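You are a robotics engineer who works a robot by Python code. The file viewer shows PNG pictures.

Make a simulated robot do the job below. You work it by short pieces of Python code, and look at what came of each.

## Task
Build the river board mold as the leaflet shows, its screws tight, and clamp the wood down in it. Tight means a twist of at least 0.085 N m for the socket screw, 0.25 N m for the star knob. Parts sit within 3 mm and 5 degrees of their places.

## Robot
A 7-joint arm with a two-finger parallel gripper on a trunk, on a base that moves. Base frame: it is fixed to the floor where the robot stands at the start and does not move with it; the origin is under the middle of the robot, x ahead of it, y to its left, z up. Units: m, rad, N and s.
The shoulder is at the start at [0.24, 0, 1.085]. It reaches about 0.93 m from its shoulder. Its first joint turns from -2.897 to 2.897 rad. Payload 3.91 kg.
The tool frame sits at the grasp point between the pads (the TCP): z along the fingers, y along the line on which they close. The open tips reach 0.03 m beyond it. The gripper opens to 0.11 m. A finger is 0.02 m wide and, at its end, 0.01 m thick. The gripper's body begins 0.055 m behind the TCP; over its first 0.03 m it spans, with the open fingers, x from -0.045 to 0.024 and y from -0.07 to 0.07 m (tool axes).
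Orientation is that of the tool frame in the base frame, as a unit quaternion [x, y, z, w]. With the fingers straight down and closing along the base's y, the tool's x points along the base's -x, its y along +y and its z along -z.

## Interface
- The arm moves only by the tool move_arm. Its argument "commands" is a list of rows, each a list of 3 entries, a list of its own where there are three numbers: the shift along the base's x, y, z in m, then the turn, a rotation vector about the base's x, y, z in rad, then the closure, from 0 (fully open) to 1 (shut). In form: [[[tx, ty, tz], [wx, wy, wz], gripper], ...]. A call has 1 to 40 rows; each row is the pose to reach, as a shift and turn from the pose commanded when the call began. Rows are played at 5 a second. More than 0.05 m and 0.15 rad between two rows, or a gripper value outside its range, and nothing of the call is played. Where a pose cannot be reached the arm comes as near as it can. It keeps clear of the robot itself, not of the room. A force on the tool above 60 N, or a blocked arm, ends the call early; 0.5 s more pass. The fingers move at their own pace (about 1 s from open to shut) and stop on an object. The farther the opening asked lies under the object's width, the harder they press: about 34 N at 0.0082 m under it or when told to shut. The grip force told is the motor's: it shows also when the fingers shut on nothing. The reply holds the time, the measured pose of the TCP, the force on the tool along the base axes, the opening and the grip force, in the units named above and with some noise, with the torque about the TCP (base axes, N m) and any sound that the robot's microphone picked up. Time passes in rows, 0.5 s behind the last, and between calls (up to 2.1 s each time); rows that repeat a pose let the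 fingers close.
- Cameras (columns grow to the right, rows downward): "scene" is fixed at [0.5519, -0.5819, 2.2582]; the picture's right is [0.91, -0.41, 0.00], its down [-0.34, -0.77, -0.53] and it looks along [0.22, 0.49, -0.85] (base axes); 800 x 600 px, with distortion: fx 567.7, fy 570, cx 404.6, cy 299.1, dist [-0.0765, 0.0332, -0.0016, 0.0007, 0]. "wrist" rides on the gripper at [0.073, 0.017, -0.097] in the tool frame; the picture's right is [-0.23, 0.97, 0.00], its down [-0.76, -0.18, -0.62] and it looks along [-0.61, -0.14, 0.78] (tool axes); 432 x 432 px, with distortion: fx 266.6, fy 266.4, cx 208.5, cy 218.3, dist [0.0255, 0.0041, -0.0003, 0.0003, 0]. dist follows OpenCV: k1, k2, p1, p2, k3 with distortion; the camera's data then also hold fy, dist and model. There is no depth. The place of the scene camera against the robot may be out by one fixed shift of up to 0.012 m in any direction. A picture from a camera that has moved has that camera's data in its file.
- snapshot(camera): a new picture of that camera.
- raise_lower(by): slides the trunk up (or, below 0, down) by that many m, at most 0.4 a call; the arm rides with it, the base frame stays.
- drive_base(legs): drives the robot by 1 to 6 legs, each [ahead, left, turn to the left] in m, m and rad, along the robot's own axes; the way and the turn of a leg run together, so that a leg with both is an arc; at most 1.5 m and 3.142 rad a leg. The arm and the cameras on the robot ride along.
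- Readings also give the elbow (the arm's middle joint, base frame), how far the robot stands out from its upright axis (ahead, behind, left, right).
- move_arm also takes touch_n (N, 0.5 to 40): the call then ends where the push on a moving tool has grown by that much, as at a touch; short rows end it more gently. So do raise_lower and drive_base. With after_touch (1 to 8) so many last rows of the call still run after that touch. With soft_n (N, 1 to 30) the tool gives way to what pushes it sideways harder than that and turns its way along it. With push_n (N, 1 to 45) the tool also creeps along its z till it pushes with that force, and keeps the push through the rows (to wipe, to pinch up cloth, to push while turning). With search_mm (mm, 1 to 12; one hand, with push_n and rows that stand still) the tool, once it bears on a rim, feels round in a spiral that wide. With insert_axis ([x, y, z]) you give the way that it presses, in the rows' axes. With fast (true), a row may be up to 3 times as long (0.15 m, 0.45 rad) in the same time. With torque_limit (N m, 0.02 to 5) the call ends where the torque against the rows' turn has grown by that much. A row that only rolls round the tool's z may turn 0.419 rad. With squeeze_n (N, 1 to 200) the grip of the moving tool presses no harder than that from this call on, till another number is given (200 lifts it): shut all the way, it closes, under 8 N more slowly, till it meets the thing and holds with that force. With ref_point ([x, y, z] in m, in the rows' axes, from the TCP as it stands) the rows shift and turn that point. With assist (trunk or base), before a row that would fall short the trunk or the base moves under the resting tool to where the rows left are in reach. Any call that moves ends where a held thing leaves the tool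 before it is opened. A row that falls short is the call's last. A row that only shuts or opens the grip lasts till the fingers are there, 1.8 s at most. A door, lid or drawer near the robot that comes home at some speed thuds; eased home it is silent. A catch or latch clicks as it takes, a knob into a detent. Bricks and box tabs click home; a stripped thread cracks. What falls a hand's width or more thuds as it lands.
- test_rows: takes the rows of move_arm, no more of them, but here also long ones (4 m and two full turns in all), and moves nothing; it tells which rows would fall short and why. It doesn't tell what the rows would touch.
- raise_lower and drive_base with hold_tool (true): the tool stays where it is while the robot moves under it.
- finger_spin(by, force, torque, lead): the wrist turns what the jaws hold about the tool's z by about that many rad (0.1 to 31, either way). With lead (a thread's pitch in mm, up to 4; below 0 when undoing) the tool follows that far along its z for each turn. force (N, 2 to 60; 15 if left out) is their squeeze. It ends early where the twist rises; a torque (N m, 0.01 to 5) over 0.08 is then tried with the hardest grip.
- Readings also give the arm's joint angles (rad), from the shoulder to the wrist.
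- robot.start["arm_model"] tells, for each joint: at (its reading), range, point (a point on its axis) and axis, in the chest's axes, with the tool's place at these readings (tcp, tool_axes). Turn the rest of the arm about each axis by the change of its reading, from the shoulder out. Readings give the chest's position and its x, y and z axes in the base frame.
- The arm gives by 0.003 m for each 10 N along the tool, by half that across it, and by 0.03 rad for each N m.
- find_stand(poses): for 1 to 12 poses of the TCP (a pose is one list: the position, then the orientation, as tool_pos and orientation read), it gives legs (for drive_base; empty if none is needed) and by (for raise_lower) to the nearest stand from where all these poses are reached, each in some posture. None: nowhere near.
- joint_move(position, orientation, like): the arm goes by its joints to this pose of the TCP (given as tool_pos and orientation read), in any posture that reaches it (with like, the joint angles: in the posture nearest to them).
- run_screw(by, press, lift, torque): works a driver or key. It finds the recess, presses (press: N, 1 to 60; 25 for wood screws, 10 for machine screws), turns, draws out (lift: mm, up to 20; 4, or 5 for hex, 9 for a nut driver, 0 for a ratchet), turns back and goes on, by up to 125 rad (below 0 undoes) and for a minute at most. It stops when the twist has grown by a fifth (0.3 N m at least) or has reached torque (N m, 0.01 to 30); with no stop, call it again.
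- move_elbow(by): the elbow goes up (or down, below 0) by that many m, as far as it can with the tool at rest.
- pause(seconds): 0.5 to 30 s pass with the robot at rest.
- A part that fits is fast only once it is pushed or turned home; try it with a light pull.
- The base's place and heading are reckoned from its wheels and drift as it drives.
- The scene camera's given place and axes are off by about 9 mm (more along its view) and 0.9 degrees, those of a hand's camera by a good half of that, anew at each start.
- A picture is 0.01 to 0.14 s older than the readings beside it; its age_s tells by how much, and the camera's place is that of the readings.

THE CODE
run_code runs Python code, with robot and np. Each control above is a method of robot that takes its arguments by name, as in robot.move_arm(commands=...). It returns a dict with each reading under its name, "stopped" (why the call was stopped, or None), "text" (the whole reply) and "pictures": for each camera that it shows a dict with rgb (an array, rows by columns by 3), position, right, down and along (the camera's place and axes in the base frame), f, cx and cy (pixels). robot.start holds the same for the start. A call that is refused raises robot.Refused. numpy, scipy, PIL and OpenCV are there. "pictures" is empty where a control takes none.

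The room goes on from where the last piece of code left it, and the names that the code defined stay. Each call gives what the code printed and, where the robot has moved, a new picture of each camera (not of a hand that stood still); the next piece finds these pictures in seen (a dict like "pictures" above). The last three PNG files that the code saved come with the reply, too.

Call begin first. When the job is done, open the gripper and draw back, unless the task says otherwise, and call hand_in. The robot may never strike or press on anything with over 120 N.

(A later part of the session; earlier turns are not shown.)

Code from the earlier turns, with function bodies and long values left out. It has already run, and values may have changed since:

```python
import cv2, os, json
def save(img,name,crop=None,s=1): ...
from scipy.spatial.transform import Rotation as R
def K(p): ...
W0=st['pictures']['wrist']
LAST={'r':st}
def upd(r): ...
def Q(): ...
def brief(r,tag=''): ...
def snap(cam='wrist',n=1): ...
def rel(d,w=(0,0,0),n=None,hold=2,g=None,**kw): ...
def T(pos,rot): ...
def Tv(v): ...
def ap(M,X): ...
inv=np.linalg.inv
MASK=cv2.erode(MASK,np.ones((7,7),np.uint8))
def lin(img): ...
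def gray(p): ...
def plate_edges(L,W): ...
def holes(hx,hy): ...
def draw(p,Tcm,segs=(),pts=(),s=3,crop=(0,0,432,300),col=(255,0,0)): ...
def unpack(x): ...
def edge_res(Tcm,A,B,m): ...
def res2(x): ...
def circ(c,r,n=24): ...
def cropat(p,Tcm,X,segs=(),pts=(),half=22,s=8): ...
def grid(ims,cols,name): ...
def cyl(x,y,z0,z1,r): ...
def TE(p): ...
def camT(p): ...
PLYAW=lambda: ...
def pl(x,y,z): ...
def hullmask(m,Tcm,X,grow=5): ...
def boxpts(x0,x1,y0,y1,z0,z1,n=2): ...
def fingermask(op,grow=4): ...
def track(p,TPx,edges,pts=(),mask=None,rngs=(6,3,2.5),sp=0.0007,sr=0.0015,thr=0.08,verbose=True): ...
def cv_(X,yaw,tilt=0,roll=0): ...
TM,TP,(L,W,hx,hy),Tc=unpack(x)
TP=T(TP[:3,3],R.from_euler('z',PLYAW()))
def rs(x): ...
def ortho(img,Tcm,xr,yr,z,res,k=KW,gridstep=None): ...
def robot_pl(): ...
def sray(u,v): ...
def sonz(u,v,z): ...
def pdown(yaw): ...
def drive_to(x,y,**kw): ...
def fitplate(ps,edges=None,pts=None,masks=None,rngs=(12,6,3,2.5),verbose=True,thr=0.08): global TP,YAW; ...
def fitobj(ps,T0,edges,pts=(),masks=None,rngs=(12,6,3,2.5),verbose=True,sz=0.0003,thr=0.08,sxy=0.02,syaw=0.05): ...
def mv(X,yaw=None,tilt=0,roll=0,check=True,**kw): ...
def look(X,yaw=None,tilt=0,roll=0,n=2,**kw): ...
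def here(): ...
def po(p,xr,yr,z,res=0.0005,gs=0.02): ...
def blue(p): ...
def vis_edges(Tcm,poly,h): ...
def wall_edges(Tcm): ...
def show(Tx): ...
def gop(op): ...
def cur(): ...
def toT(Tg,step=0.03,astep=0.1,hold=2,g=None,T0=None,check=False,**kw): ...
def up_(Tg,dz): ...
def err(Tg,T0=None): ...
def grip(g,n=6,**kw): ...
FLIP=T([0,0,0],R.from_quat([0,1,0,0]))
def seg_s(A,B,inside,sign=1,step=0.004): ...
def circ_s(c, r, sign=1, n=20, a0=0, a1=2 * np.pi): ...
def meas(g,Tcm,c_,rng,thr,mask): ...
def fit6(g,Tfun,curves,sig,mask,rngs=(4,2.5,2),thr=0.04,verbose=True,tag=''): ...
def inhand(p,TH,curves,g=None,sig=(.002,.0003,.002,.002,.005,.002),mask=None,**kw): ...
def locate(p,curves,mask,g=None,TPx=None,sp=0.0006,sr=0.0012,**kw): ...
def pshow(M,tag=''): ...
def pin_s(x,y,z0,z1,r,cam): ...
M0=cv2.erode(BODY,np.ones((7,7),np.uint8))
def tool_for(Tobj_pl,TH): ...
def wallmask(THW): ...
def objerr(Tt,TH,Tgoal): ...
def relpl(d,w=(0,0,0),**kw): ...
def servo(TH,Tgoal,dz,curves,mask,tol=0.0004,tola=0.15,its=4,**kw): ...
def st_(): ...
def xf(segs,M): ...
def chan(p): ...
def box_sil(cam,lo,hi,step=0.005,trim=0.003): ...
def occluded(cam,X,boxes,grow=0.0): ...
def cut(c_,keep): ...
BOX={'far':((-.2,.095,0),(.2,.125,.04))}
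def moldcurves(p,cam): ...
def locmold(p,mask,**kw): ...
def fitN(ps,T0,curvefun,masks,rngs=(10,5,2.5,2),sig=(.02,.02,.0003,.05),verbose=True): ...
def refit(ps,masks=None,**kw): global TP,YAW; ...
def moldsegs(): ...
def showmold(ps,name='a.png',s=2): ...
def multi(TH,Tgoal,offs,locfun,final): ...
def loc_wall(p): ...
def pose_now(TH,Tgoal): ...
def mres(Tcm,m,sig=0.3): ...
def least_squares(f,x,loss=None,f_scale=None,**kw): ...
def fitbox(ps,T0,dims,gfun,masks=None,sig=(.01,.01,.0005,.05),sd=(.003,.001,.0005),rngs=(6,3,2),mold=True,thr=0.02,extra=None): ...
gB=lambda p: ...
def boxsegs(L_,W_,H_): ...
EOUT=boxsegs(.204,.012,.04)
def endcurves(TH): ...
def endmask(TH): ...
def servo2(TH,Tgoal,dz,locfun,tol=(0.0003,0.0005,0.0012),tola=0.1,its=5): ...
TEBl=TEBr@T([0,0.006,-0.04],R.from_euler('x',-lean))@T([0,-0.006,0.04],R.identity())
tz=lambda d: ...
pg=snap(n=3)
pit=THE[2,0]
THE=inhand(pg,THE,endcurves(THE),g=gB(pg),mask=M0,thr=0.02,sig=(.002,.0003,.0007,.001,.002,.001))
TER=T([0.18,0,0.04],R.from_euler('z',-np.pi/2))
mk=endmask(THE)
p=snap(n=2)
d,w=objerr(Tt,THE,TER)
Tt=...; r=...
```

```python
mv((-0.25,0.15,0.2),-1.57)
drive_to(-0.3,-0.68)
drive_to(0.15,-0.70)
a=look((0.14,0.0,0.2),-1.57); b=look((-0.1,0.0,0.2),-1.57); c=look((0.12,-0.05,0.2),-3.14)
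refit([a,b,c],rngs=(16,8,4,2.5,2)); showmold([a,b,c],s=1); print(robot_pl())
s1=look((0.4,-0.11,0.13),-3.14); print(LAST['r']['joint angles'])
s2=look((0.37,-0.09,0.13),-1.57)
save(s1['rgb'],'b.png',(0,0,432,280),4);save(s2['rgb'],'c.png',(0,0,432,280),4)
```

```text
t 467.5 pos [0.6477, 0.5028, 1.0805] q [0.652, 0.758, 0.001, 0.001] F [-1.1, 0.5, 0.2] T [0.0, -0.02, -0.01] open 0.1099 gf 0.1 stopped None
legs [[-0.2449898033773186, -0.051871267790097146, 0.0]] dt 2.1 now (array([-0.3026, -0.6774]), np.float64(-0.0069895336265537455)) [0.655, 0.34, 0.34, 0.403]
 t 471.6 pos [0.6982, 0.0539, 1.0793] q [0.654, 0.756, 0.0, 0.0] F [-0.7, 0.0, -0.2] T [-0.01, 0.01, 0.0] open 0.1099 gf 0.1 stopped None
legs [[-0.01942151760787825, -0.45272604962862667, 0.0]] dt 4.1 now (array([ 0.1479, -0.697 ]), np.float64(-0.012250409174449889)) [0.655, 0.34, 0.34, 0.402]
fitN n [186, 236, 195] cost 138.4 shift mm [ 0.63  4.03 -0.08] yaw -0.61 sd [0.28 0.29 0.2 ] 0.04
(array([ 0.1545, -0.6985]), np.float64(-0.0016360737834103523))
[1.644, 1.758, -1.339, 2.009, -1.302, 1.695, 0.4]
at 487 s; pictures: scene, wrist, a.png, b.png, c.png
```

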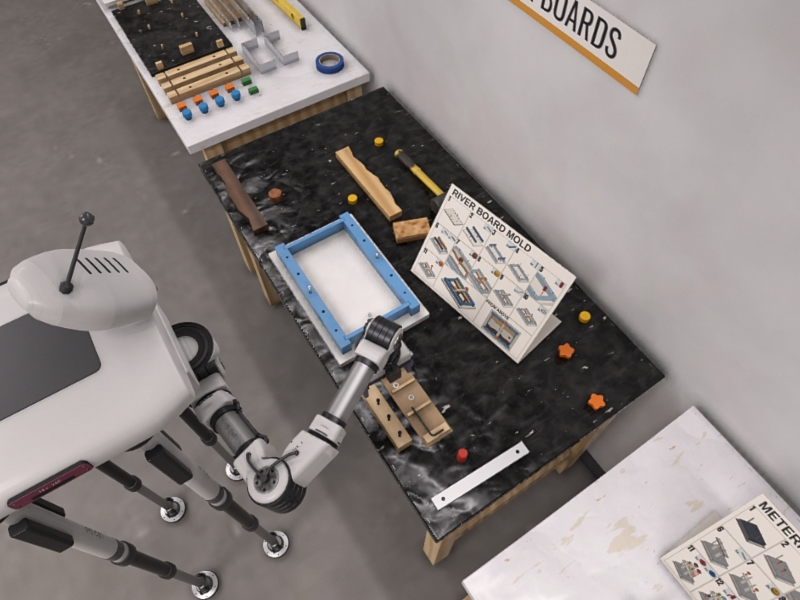

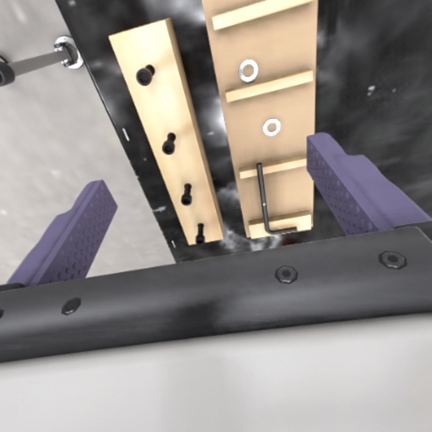

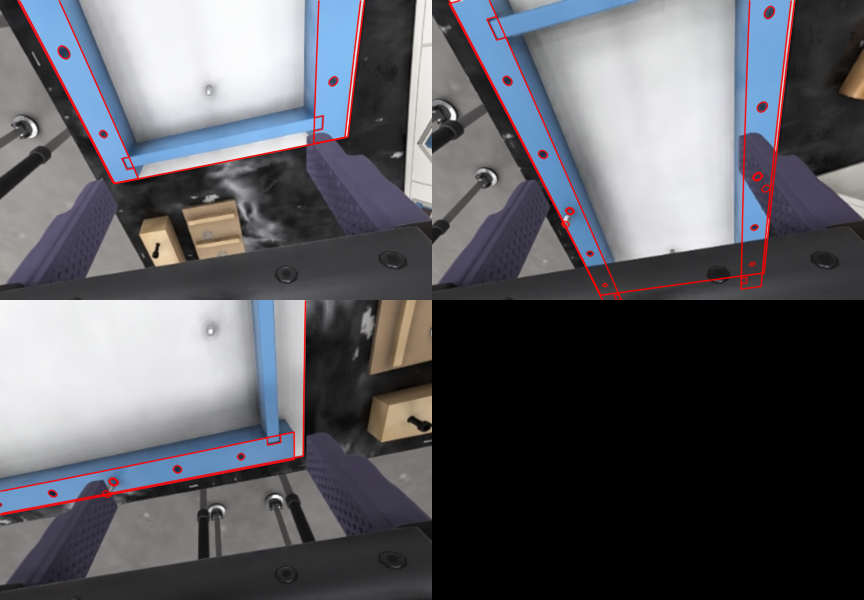

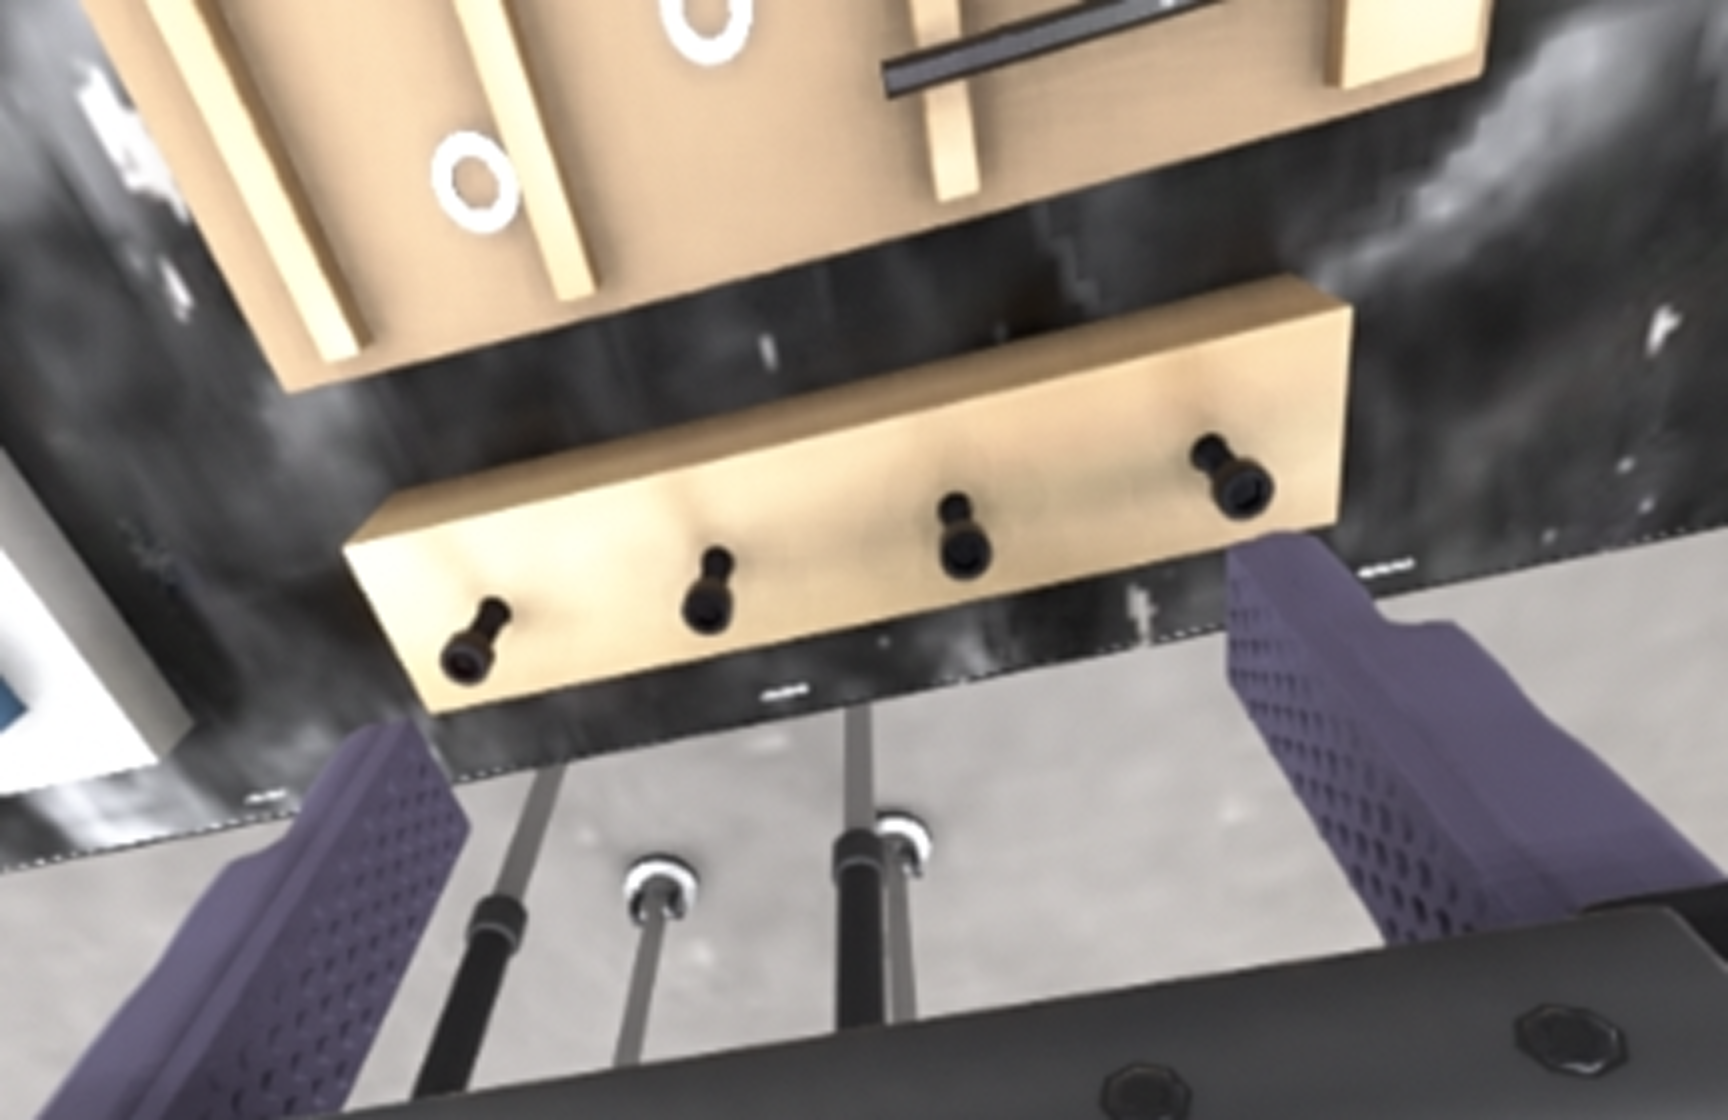

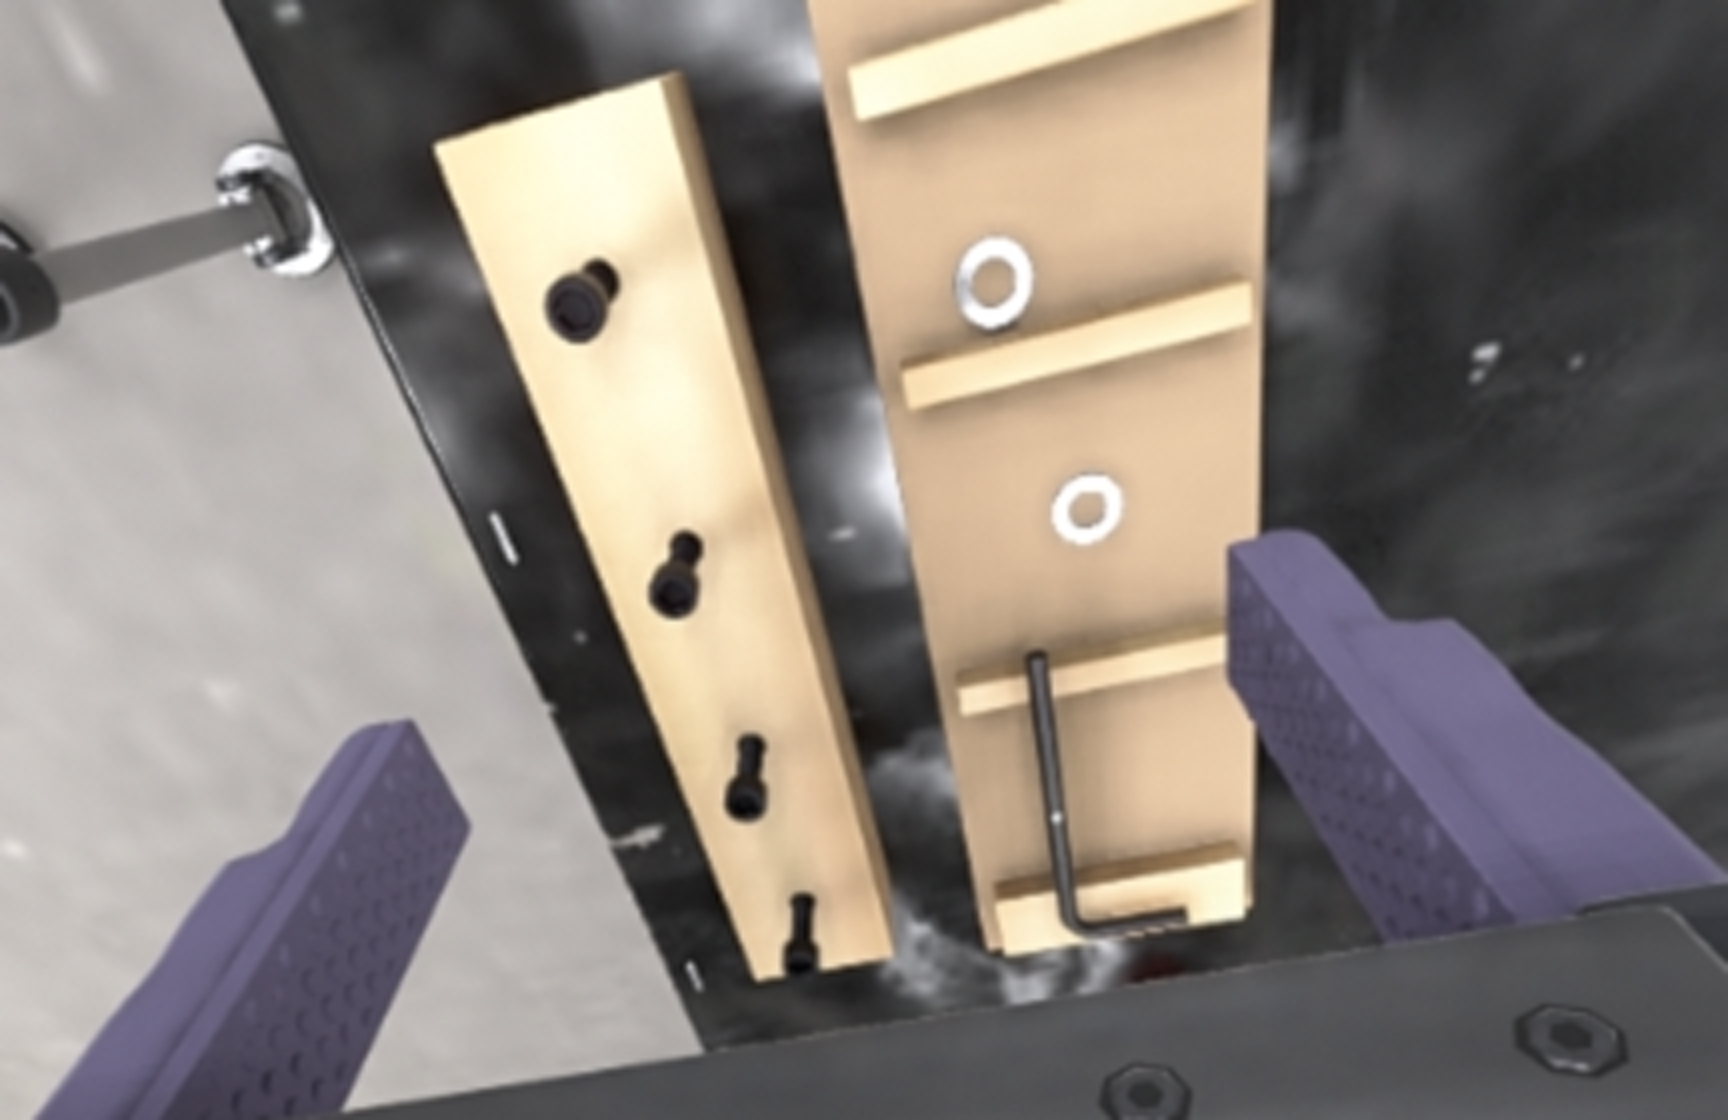

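```python
def wray(p,u,v):
    n=cv2.undistortPoints(np.array([[[u,v]]],float),K(W0),np.array(W0['dist'],float))[0,0]
    Tc=inv(TP)@p.get('Tt',TE(p))@TM; d=Tc[:3,:3]@np.array([n[0],n[1],1.]); return Tc[:3,3],d/np.linalg.norm(d)
def wtri(obs,s=1,off=(0,0)):
    A=np.zeros((3,3));b=np.zeros(3);rs=[]
    for p,u,v in obs:
        o,d=wray(p,(u+0.5)/s-0.5+off[0],(v+0.5)/s-0.5+off[1]);M=np.eye(3)-np.outer(d,d);A+=M;b+=M@o;rs.append((o,M))
    X=np.linalg.solve(A,b); print((X*1000).round(1),[round(float(np.linalg.norm(M@(X-o))*1000),2) for o,M in rs]); return X
def wonz(p,u,v,z,s=1):
    o,d=wray(p,(u+0.5)/s-0.5,(v+0.5)/s-0.5); return o+d*(z-o[2])/d[2]
SCR=[wtri([(s1,*a_),(s2,*b_)],4) for a_,b_ in [((466,661),(577,311)),((707,609),(673,594)),((966,553),(745,803))]]
for a_,b_ in [((343,548),(666,73)),((432,715),(433,146)),((476,182),(994,282)),((707,12),(1088,508)),((888,80),(1037,656)),((495,613),(600,280)),((326,362),(849,68))]: wtri([(s1,*a_),(s2,*b_)],4)
SCR.append(wonz(s1,1243,492,SCR[0][2],4)); print(SCR)
X=SCR[0]
c1=look((X[0],X[1],0.09),-3.14); c2=look((X[0],X[1],0.09),-1.57)
def screwsegs(X): return cyl(X[0],X[1],X[2]-0.006,X[2],0.005)+[circ((X[0],X[1],0.015),0.003)]
grid([cropat(p,inv(camT(p))@TP,X-[0,0,0.008],screwsegs(X),half=30,s=12) for p in (c1,c2)],2,'a.png')
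```

```text
[ 326.9 -119.8   35.5] [0.68, 0.68]
[ 377.  -119.7   36.3] [0.43, 0.43]
[ 427.1 -119.5   37.1] [0.39, 0.39]
[301.1 -99.4  10.9] [1.65, 1.65]
[ 301.5 -140.6   11.1] [0.86, 0.86]
[348.1 -47.8 -14.6] [1.03, 1.03]
[398.5 -33.4 -13.2] [1.45, 1.45]
[427.3 -49.5  -2.4] [1.05, 1.05]
[ 326.4 -120.1   11.7] [0.91, 0.91]
[307.7 -69.2  -6.9] [1.03, 1.03]
[array([ 0.3269, -0.1198,  0.0355]), array([ 0.377 , -0.1197,  0.0363]), array([ 0.4271, -0.1195,  0.0371]), array([ 0.4772, -0.1207,  0.0355])]
at 494 s; pictures: scene, wrist, a.png
```

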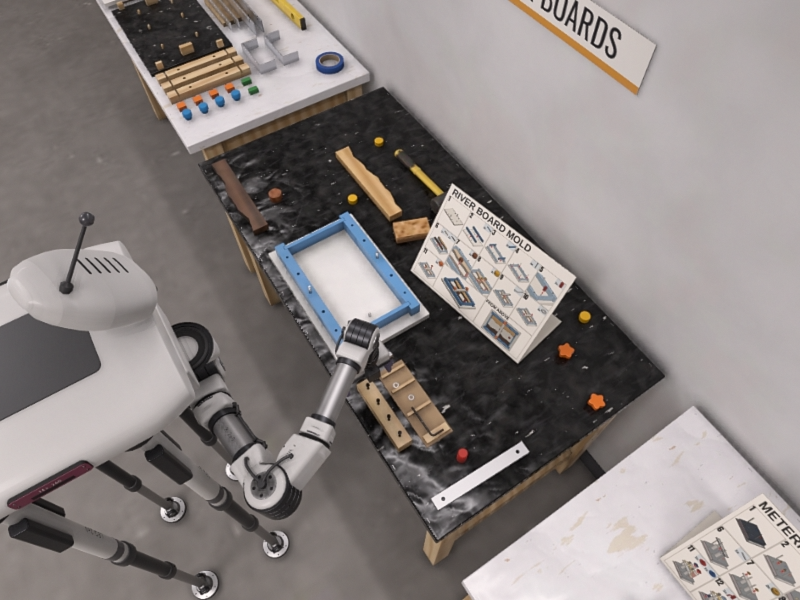

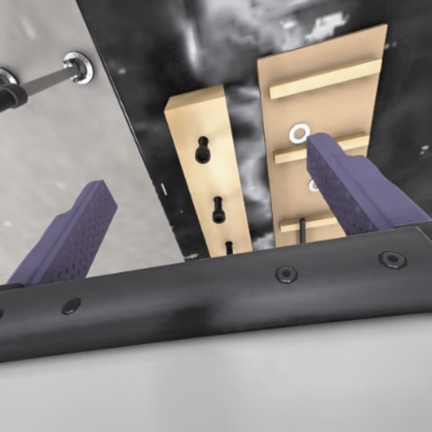

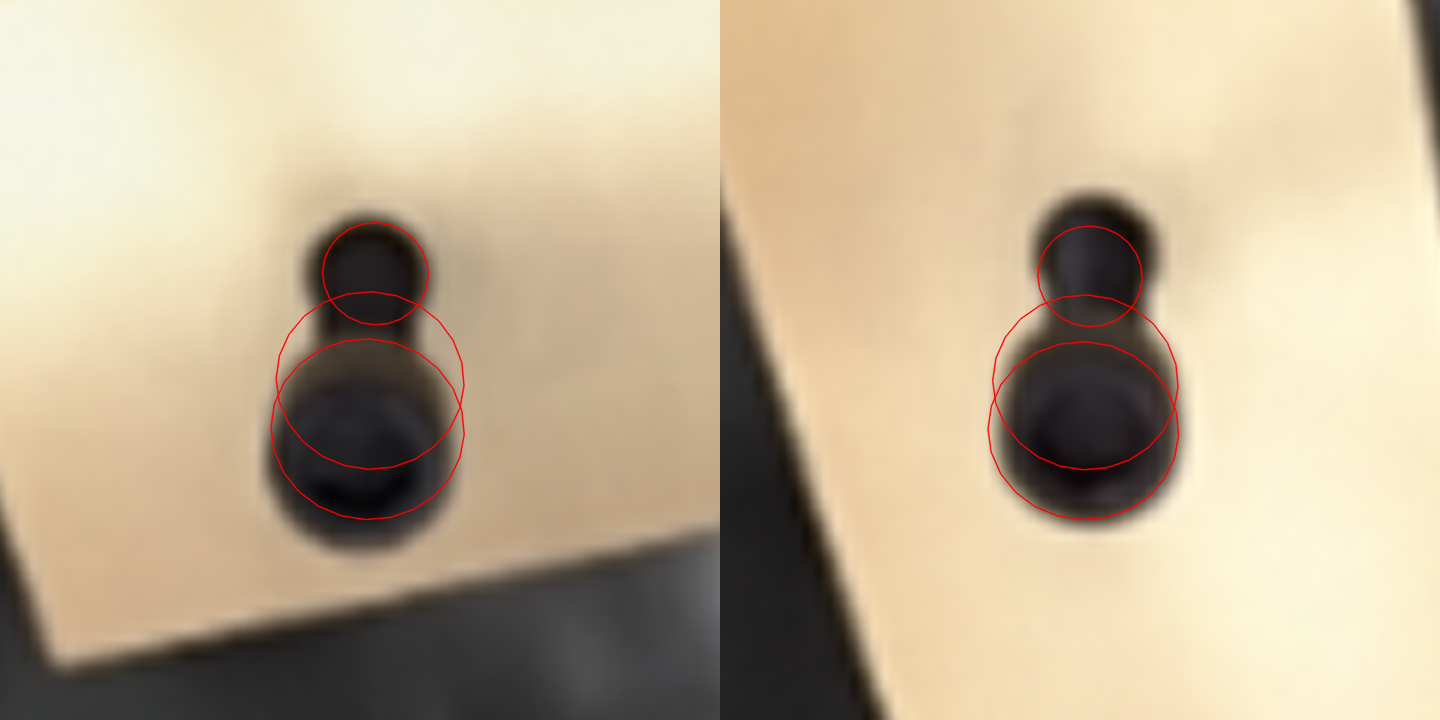

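```python
def cyl_sil(cam,r,z0,z1,sign=-1,top=True,bottom=False,n=14,step=0.0012,cx=0,cy=0,margin=0.0):
    d=np.array([cx,cy])-cam[:2];L_=np.linalg.norm(d);a=np.arctan2(d[1],d[0]);out=[]
    half=np.pi/2+np.arcsin(min(1,r/L_)) if L_>r else np.pi
    if top: out.append(circ_s((cx,cy,z1),r,sign,n,a-half+margin,a+half-margin))
    if bottom and L_>r: out.append(circ_s((cx,cy,z0),r,sign,n,a+half+margin,a+2*np.pi-half-margin))
    if L_>r and z1-z0>0.002:
        for s in(-1,1):
            o=np.array([np.cos(a+s*half),np.sin(a+s*half)]);q=np.array([cx,cy])+r*o
            out.append(seg_s((*q,z0),(*q,z1),(-o[0],-o[1],0),sign,step=step))
    return out
def headcur(p,cam):
    cs=cyl_sil(cam,0.005,-0.005,0,-1)
    for c_ in cs: c_['g']=gray(p); c_['thr']=0.03
    return cs
def at(X): return TP@T(X,R.identity())
Th=fitN([s1,s2,c1,c2],at([0.3269,-0.1203,0.0375]),headcur,[MASK]*4,rngs=(4,2.5,2),sig=(.003,.003,.003,1e-5)); show(Th)
HS=ap(inv(TP),Th[:3,3]); ZH=HS[2]
TIP=0.0318
def gT(X,yaw): return T(pl(*X),pdown(yaw))
Tg=gT((HS[0],HS[1],ZH-0.009+TIP),-np.pi/2)
toT(up_(Tg,0.016),g=gop(0.024),hold=5,check=True)
def objin(p,Xpl,curfun,mask,sig=(.002,.002,.0004),rngs=(5,2.5,2),**kw):
    """place of a round thing relative to the tool, axes as the plate's; returns its pose in the tool frame"""
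    T0=inv(TE(p))@at(Xpl); cam=ap(inv(T0),TM[:3,3])
    x,ms=fit6(gray(p),lambda x:inv(TM)@T0@T(x,R.identity()),curfun(p,cam),sig,mask,rngs=rngs,tag='obj',**kw)
    return T0@T(x,R.identity())
p=snap(n=2); To=objin(p,HS,headcur,fingermask(0.024,2)); print(To[:3,3]*1000)
save(cropat(p,inv(TM)@To,(0,0,0),cyl(0,0,-.006,0,.005),half=50,s=9),'a.png')
```

```text
fitN n [22, 22, 22, 22] cost 43.9 shift mm [-0.24 -0.22 -3.1 ] yaw 0.0 sd [0.24 0.29 0.58] 0.0
[ 326.66 -120.52   34.4 ] [0. 0. 0.]
obj n [14, 4, 4] cost 6.3 x(1e-3) [ 1.67  2.05 -0.27] sd [0.23 0.08 0.39]
[-1.3549  1.0529 38.8518]
at 496 s; pictures: scene, wrist, a.png
```

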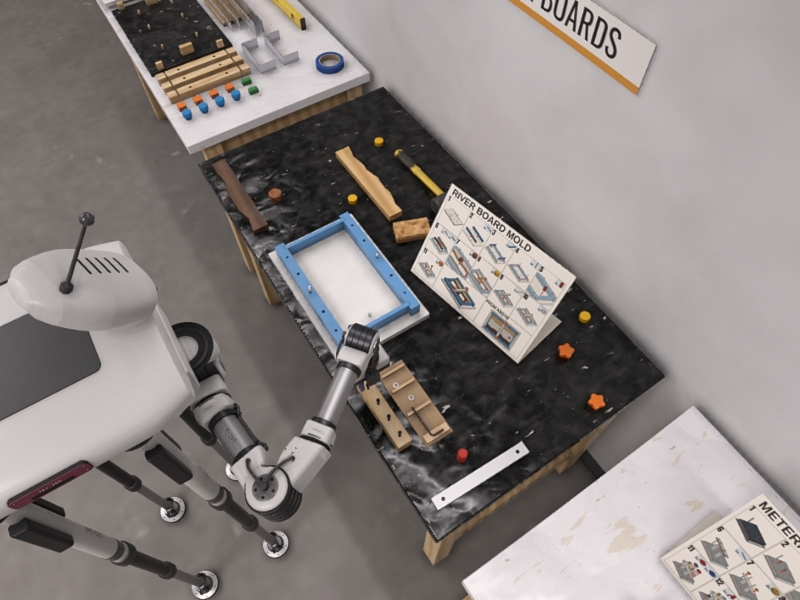

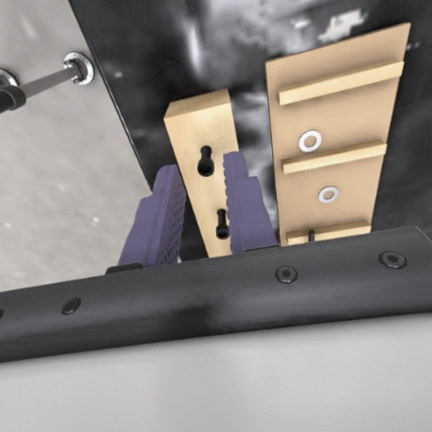

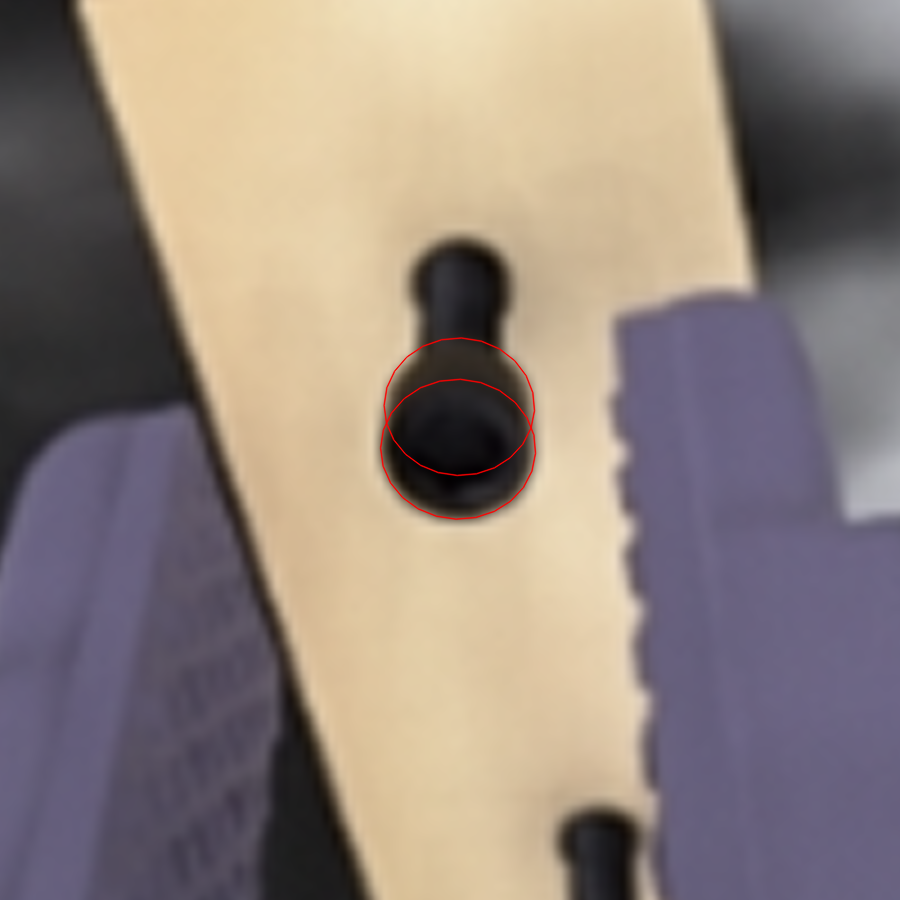

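```python
ZH=0.036
def headcur(p,cam):
    cs=cyl_sil(cam,0.00485,-0.005,-0.0005,-1)
    for c_ in cs: c_['g']=gray(p); c_['thr']=0.03
    return cs
def reltool(d,w=(0,0,0),**kw): q=Q(); return rel(q.apply(d),q.apply(w),**kw)
def center_on(Xpl,curfun,mask,zt=None,tol=0.0004,its=4,sz=0.0002,**kw):
    for i in range(its):
        p=snap(n=2); To=objin(p,Xpl,curfun,mask,sig=(.002,.002,sz),verbose=False,**kw); o=To[:3,3]
        Tt=inv(TP)@TE(p); tilt=np.degrees(Tt[:2,2]).round(2)
        print('  in tool mm',(o*1000).round(2),'plate',(ap(Tt,o)*1000).round(1),'tilt',tilt)
        if np.abs(o[:2]).max()<tol or i==its-1: break
        k=1.0 if i==0 else 0.7
        reltool((k*o[0],k*o[1],0),hold=2)
    return p,To
HS[2]=ZH
p,To=center_on(HS,headcur,fingermask(0.024,2))
dz=To[2,3]-(TIP-0.009)
r=relpl((0,0,-dz),n=6,hold=2,touch_n=5); 
p,To=center_on(HS,headcur,fingermask(0.024,2),its=3)
grip(1.0,n=6); pg=snap(n=2)
r=relpl((0,0,0.012),n=4,hold=2,touch_n=8); brief(r)
r=relpl((0,0,0.03),n=6,hold=2); brief(r)
ph=snap(n=3)
SCS=cyl(0,0,TIP-.009,TIP-.003,.005)+[circ((0,0,TIP-.003+.05),.003)]
grid([cropat(q,inv(TM),(0,0,0.045),SCS,half=55,s=7) for q in (pg,ph)],2,'a.png')
```

```text
in tool mm [-0.77  1.19 37.  ] plate [ 327.8 -118.3   36. ] tilt [-0.19 -0.21]
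  in tool mm [ 0.05 -0.33 37.68] plate [ 328.1 -119.5   36. ] tilt [-0.22 -0.16]
  in tool mm [-0.06 -0.77 21.25] plate [ 327.9 -119.6   36. ] tilt [-0.2  -0.15]
  in tool mm [ 0.11  0.94 21.76] plate [ 327.3 -119.4   36. ] tilt [-0.22 -0.13]
  in tool mm [ 0.18 -0.68 21.2 ] plate [ 327.5 -120.    36. ] tilt [-0.24 -0.22]
 t 501.4 pos [0.7043, -0.0193, 0.9355] q [0.655, 0.756, 0.0, -0.003] F [-0.1, 0.2, 0.0] T [0.01, 0.0, 0.02] open 0.0089 gf 34.2 stopped None
    ['mean force: [-0.13, -0.08, -0.01]', "joints allow a turn about the tool's z of: [3.316, -2.094]"]
 t 502.8 pos [0.7041, -0.0186, 0.9483] q [0.655, 0.756, -0.001, -0.002] F [0.7, 1.2, 1.1] T [-0.02, -0.01, -0.04] open 0.0089 gf 33.5 stopped None
    ['mean force: [0.09, -0.3, 0.4]', "joints allow a turn about the tool's z of: [2.967, -2.094]"]
 t 504.5 pos [0.7037, -0.0181, 0.9783] q [0.655, 0.756, -0.001, -0.002] F [0.4, -1.1, 0.4] T [-0.01, 0.05, 0.01] open 0.0089 gf 33.8 stopped None
    ['mean force: [-0.25, 0.01, 0.2]', "joints allow a turn about the tool's z of: [2.094, -2.094]"]
at 505 s; pictures: scene, wrist, a.png
```

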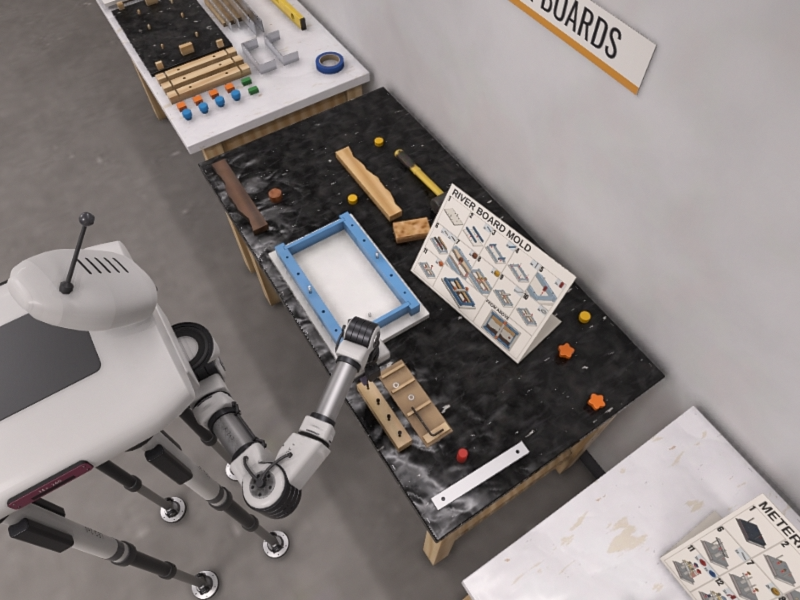

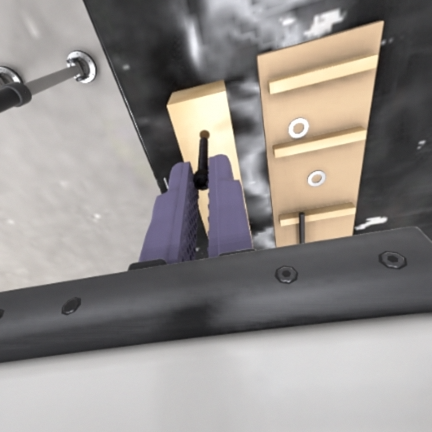

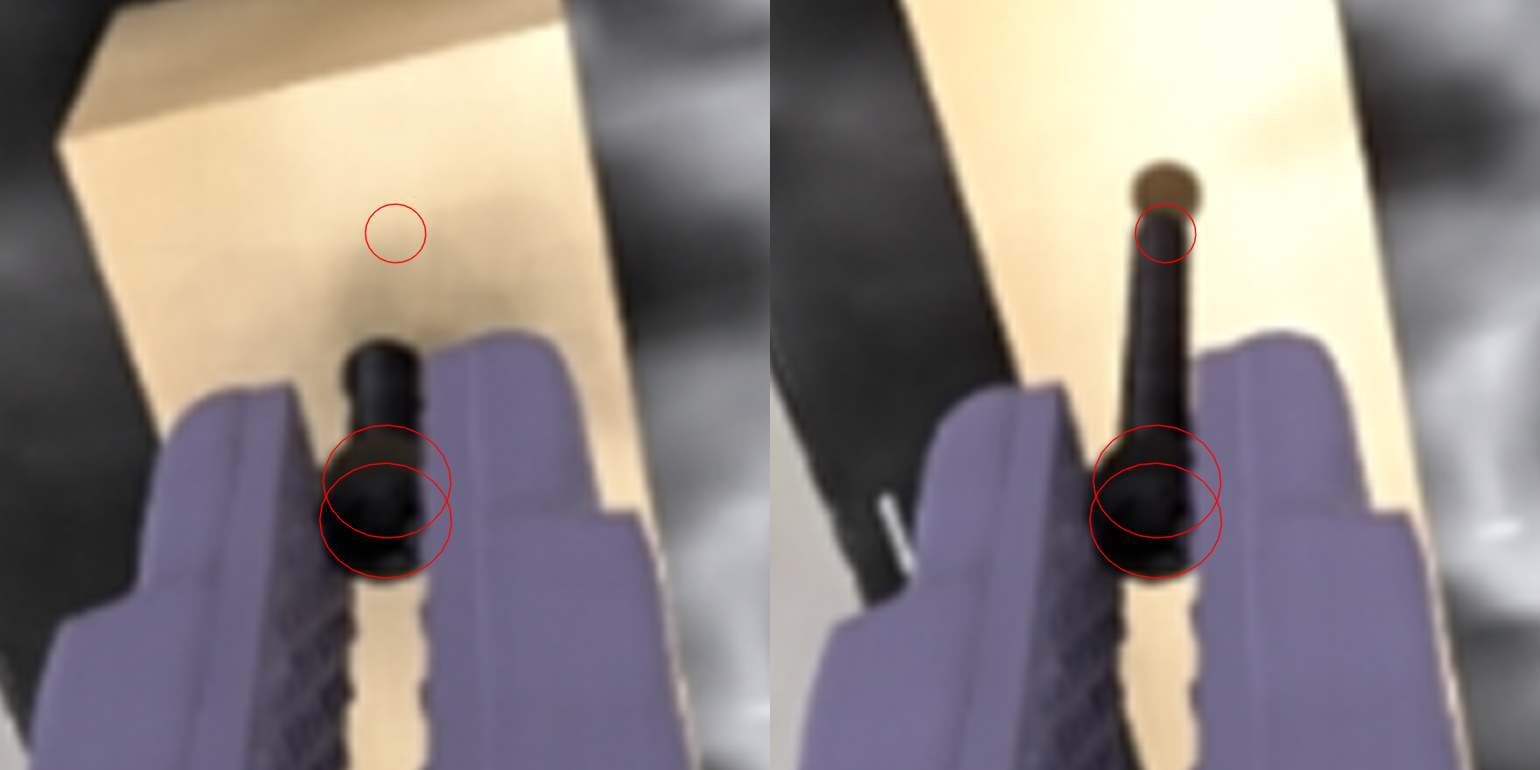

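```python
def tipcur(p,cam):
    # origin at the tip, z up
    cs=cyl_sil(cam,0.00285,0.0005,0.028,-1,top=False,bottom=True,n=10,margin=0.3)
    cs[0]=circ_s((0,0,0.0004),0.00275,-1,10,*( (lambda a:(a+np.pi/2+0.35,a+3*np.pi/2-0.35))(np.arctan2(-cam[1],-cam[0])) ))
    for c_ in cs: c_['g']=gray(p); c_['thr']=0.04
    return cs
def screw_inhand(p,ztop):
    Hd=T([0,0,ztop],R.identity())@FLIP
    fun=lambda x: Hd@T([x[0],x[1],x[2]],R.from_rotvec([x[3],x[4],0]))@T([0,0,-0.056],R.identity())
    cam=ap(inv(fun(np.zeros(5))),TM[:3,3]); cs=tipcur(p,cam)
    a=np.arctan2(-cam[1],-cam[0]); h=circ_s((0,0,0.0555),0.00485,-1,6,a-0.55,a+0.45); h['g']=gray(p);h['thr']=0.03; cs.append(h)
    x,ms=fit6(gray(p),lambda x:inv(TM)@fun(x),cs,(.0005,.0002,.0005,.01,.01),M0,rngs=(3,2,2),tag='screw')
    TH=fun(x); print('tip in tool',(TH[:3,3]*1000).round(2),'head',(ap(TH,(0,0,.056))*1000).round(2)); return TH
mv((0.327,-0.12,0.165)); mv((-0.05,0.0,0.165),-np.pi/2,hold=3)
ph=snap(n=3); THS=screw_inhand(ph,0.0213)
SSEG=cyl(0,0,.05,.056,.005)+[circ((0,0,0),.003)]
im1=cropat(ph,inv(TM)@THS,(0,0,0.025),SSEG,half=45,s=8)
HOLE=[(-.145,.11),(.145,.11),(-.145,-.11),(.145,-.11)]
def screwmask(TH): return hullmask(fingermask(0.009,3),inv(TM)@TH,np.vstack([circ((0,0,0),.003),circ((0,0,.056),.005)]),3)
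mk=screwmask(THS)
Tgoal=T([*HOLE[0],0.04],R.identity())
toT(up_(tool_for(Tgoal,THS),0.04),hold=1,check=True)
toT(up_(tool_for(Tgoal,THS),0.014),hold=3,check=True)
p=snap(n=2);Tt=locmold(p,mk);objerr(Tt,THS,Tgoal)
grid([im1,cropat(p,inv(Tt@TM),(*HOLE[0],0.05),moldsegs()+xf(SSEG,Tt@THS),half=45,s=8)],2,'a.png')
```

```text
screw n [10, 22, 22, 6] cost 3.0 x(1e-3) [-0.15 -0.18 -0.08 -6.37 -3.1 ] sd [0.26 0.13 0.4  2.99 2.97]
tip in tool [-0.03 -0.53 77.37] head [ 0.15 -0.18 21.38]
locate n [0, 0, 56, 32, 7, 16, 4, 0, 5, 0, 0, 0, 0, 7, 3, 25, 0, 0, 0, 0, 9, 0, 0] cost 60.7 x(1e-3) [ 0.6  -1.17 -0.54 -1.63  1.74 -1.95] sd [0.13 0.1  0.18 0.8  1.   0.53]
  obj-goal mm [-0.7  -1.35 15.5 ] deg [0.33 0.26 0.04]
at 512 s; pictures: scene, wrist, a.png
```

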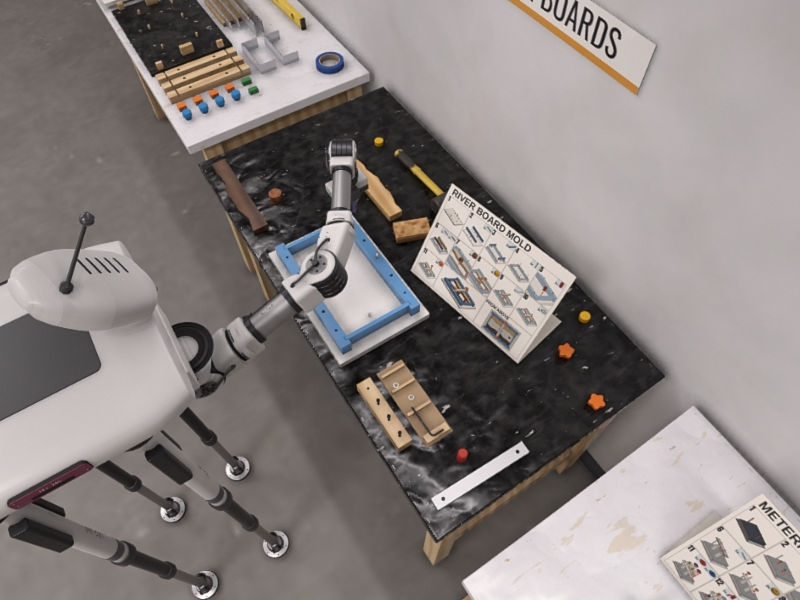

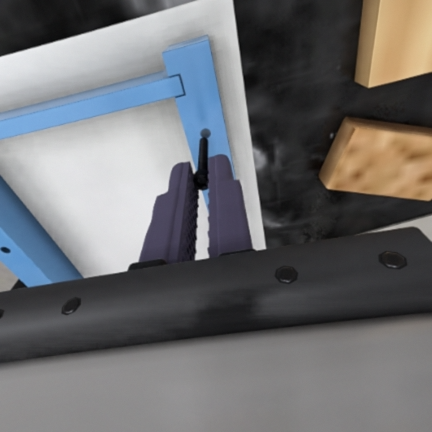

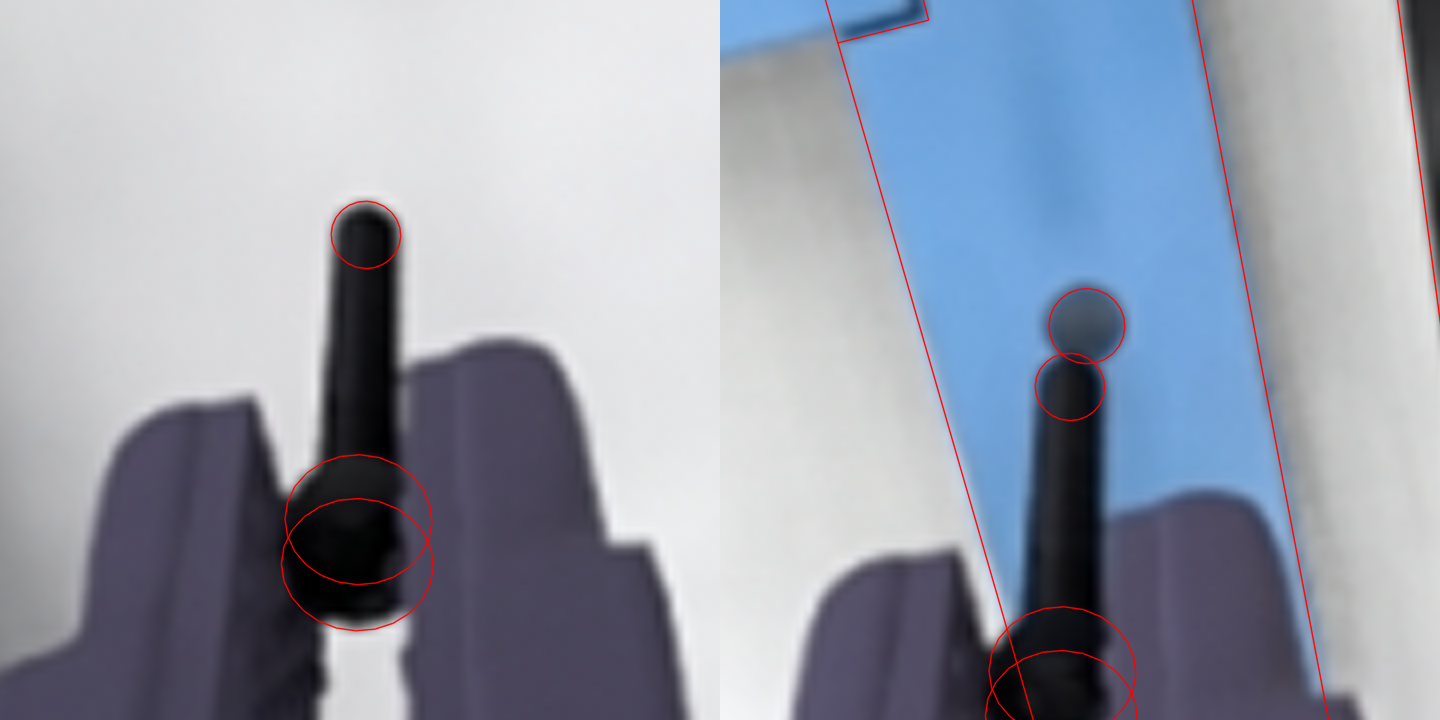

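```python
def servo3(TH,Tgoal,dz,locfun,tol=0.0004,its=5,ang=True):
    for i in range(its):
        p=snap(n=2);Tt=locfun(p);d,w=objerr(Tt,TH,up_(Tgoal,dz))
        if np.linalg.norm(d[:2])<tol and abs(d[2])<0.0015: break
        if i<its-1:
            k=1.0 if i==0 else 0.6
            w=w*np.array([1,1,0])*(0.6 if (i==0 and ang) else 0)
            lev=Tt[:3,3]-(Tt@TH)[:3,3]; relpl(-k*d+np.cross(-w,lev),-w,hold=2)
    return p,Tt
lm=lambda p:locmold(p,mk,verbose=False)
p,Tt=servo3(THS,Tgoal,0.003,lm)
r=relpl((0,0,-0.012),n=8,hold=0,touch_n=3); brief(r)
p=snap(n=2);Tt=lm(p);d,w=objerr(Tt,THS,Tgoal)
if not r['stopped']:
    r=relpl((-0.5*d[0],-0.5*d[1],-0.027),n=10,hold=1,touch_n=4); brief(r)
    p=snap(n=2);Tt=lm(p);d,w=objerr(Tt,THS,Tgoal)
    r=relpl((-0.5*d[0],-0.5*d[1],-0.010),n=10,hold=0,touch_n=4); brief(r)
    p=snap(n=2);Tt=lm(p);d,w=objerr(Tt,THS,Tgoal)
save(cropat(p,inv(Tt@TM),(*HOLE[0],0.05),xf(SSEG,Tt@THS),half=45,s=8),'a.png')
```

```text
obj-goal mm [-0.7  -1.34 12.48] deg [0.32 0.26 0.04]
  obj-goal mm [-0.13 -0.23 -1.01] deg [ 0.16 -0.32 -0.03]
 t 514.7 pos [0.8632, 0.4811, 0.9857] q [0.654, 0.756, 0.001, 0.002] F [0.1, 0.5, -0.1] T [0.0, 0.02, 0.0] open 0.0089 gf 34.1 stopped None
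    ["joints allow a turn about the tool's z of: [3.665, -2.443]"]
  obj-goal mm [ 0.07  0.05 -9.73] deg [ 0.08 -0.23 -0.03]
 t 517.1 pos [0.8624, 0.4804, 0.9596] q [0.654, 0.756, 0.001, 0.003] F [0.4, -0.3, 0.9] T [-0.04, 0.02, -0.01] open 0.0089 gf 33.8 stopped None
    ["joints allow a turn about the tool's z of: [3.665, -2.443]"]
  obj-goal mm [  0.07  -0.02 -36.8 ] deg [ 0.16 -0.32 -0.08]
 t 519.4 pos [0.8638, 0.481, 0.9504] q [0.654, 0.756, 0.001, 0.002] F [0.9, -0.4, 0.3] T [-0.01, 0.03, -0.02] open 0.0085 gf 33.9 stopped None
    ["joints allow a turn about the tool's z of: [3.84, -2.443]"]
  obj-goal mm [  0.23   0.48 -46.  ] deg [ 0.04 -0.27 -0.08]
at 519 s; pictures: scene, wrist, a.png
```

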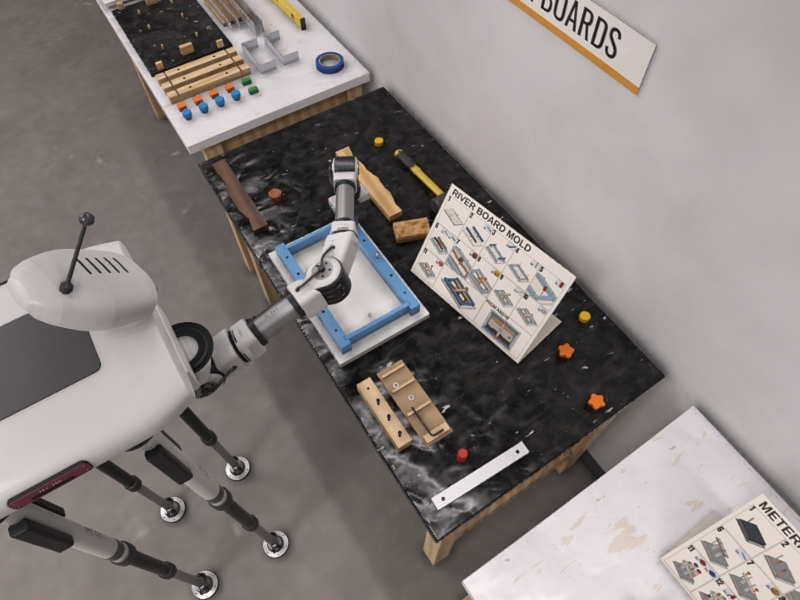

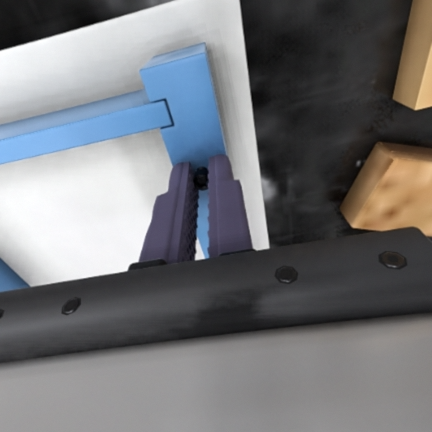

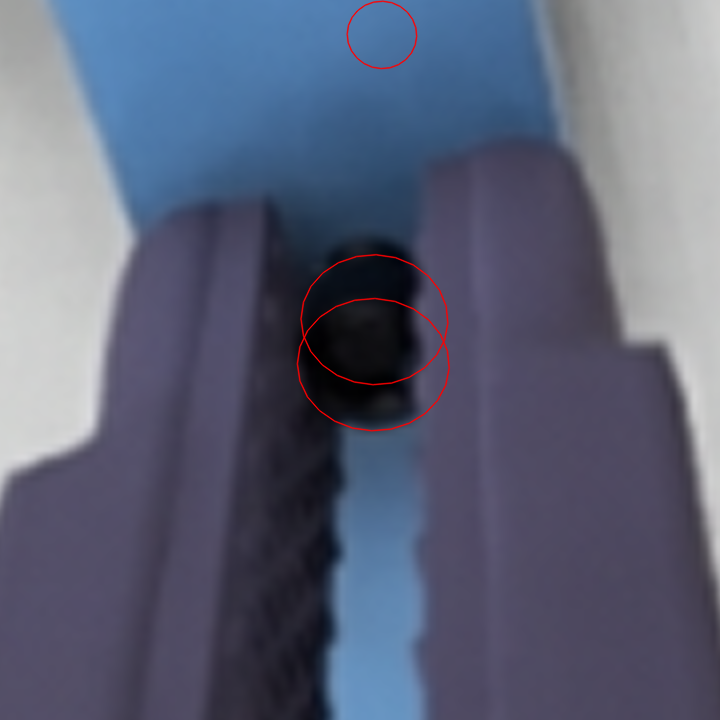

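```python
r=upd(robot.pause(seconds=1)); brief(r)
pb=snap(n=2)
grip(gop(0.024),n=5); pa=snap(n=3)
r=relpl((0,0,0.012)); pc=snap(n=3)
def headsegs(h,z): return cyl(*h,z-0.006,z,0.005)+[circ((*h,0.04),0.0038)]
ims=[]
for p in (pa,pc):
    Tt=locmold(p,fingermask(0.024,3)); pshow(Tt); ims.append(cropat(p,inv(Tt@TM),(*HOLE[0],0.048),headsegs(HOLE[0],0.05),half=25,s=14))
grid(ims,2,'a.png')
```

```text
t 520.4 pos [0.8638, 0.4811, 0.9504] q [0.654, 0.756, 0.001, 0.003] F [-0.3, -0.8, 1.2] T [-0.04, 0.0, -0.01] open 0.0084 gf 33.2 stopped None
    ['mean force: [0.11, -1.08, 1.01]']
 t 521.9 pos [0.8642, 0.4822, 0.9503] q [0.654, 0.756, 0.0, -0.002] F [-0.1, 0.8, 2.4] T [0.04, 0.02, 0.01] open 0.0234 gf 0.0 stopped None
    ['mean force: [-0.86, -0.22, 2.01]', "joints allow a turn about the tool's z of: [3.84, -2.443]"]
locate n [0, 0, 21, 22, 7, 0, 4, 0, 6, 0, 0, 0, 0, 7, 0, 4, 0, 0, 0, 0, 0, 0, 0] cost 35.0 x(1e-3) [ 0.39 -1.27 -0.24 -4.55  2.44 -0.45] sd [0.08 0.06 0.16 0.73 1.02 0.72]
 [-145.46  110.28   71.35] [179.93  -0.25 179.96]
locate n [0, 0, 22, 24, 10, 2, 4, 0, 6, 0, 0, 2, 0, 7, 0, 8, 0, 0, 0, 0, 0, 0, 0] cost 60.2 x(1e-3) [ 0.87 -1.36 -0.18 -5.04  2.76  0.4 ] sd [0.08 0.06 0.15 0.68 1.01 0.67]
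 [-144.72  110.24   82.8 ] [179.9   -0.29 179.97]
at 523 s; pictures: scene, wrist, a.png
```

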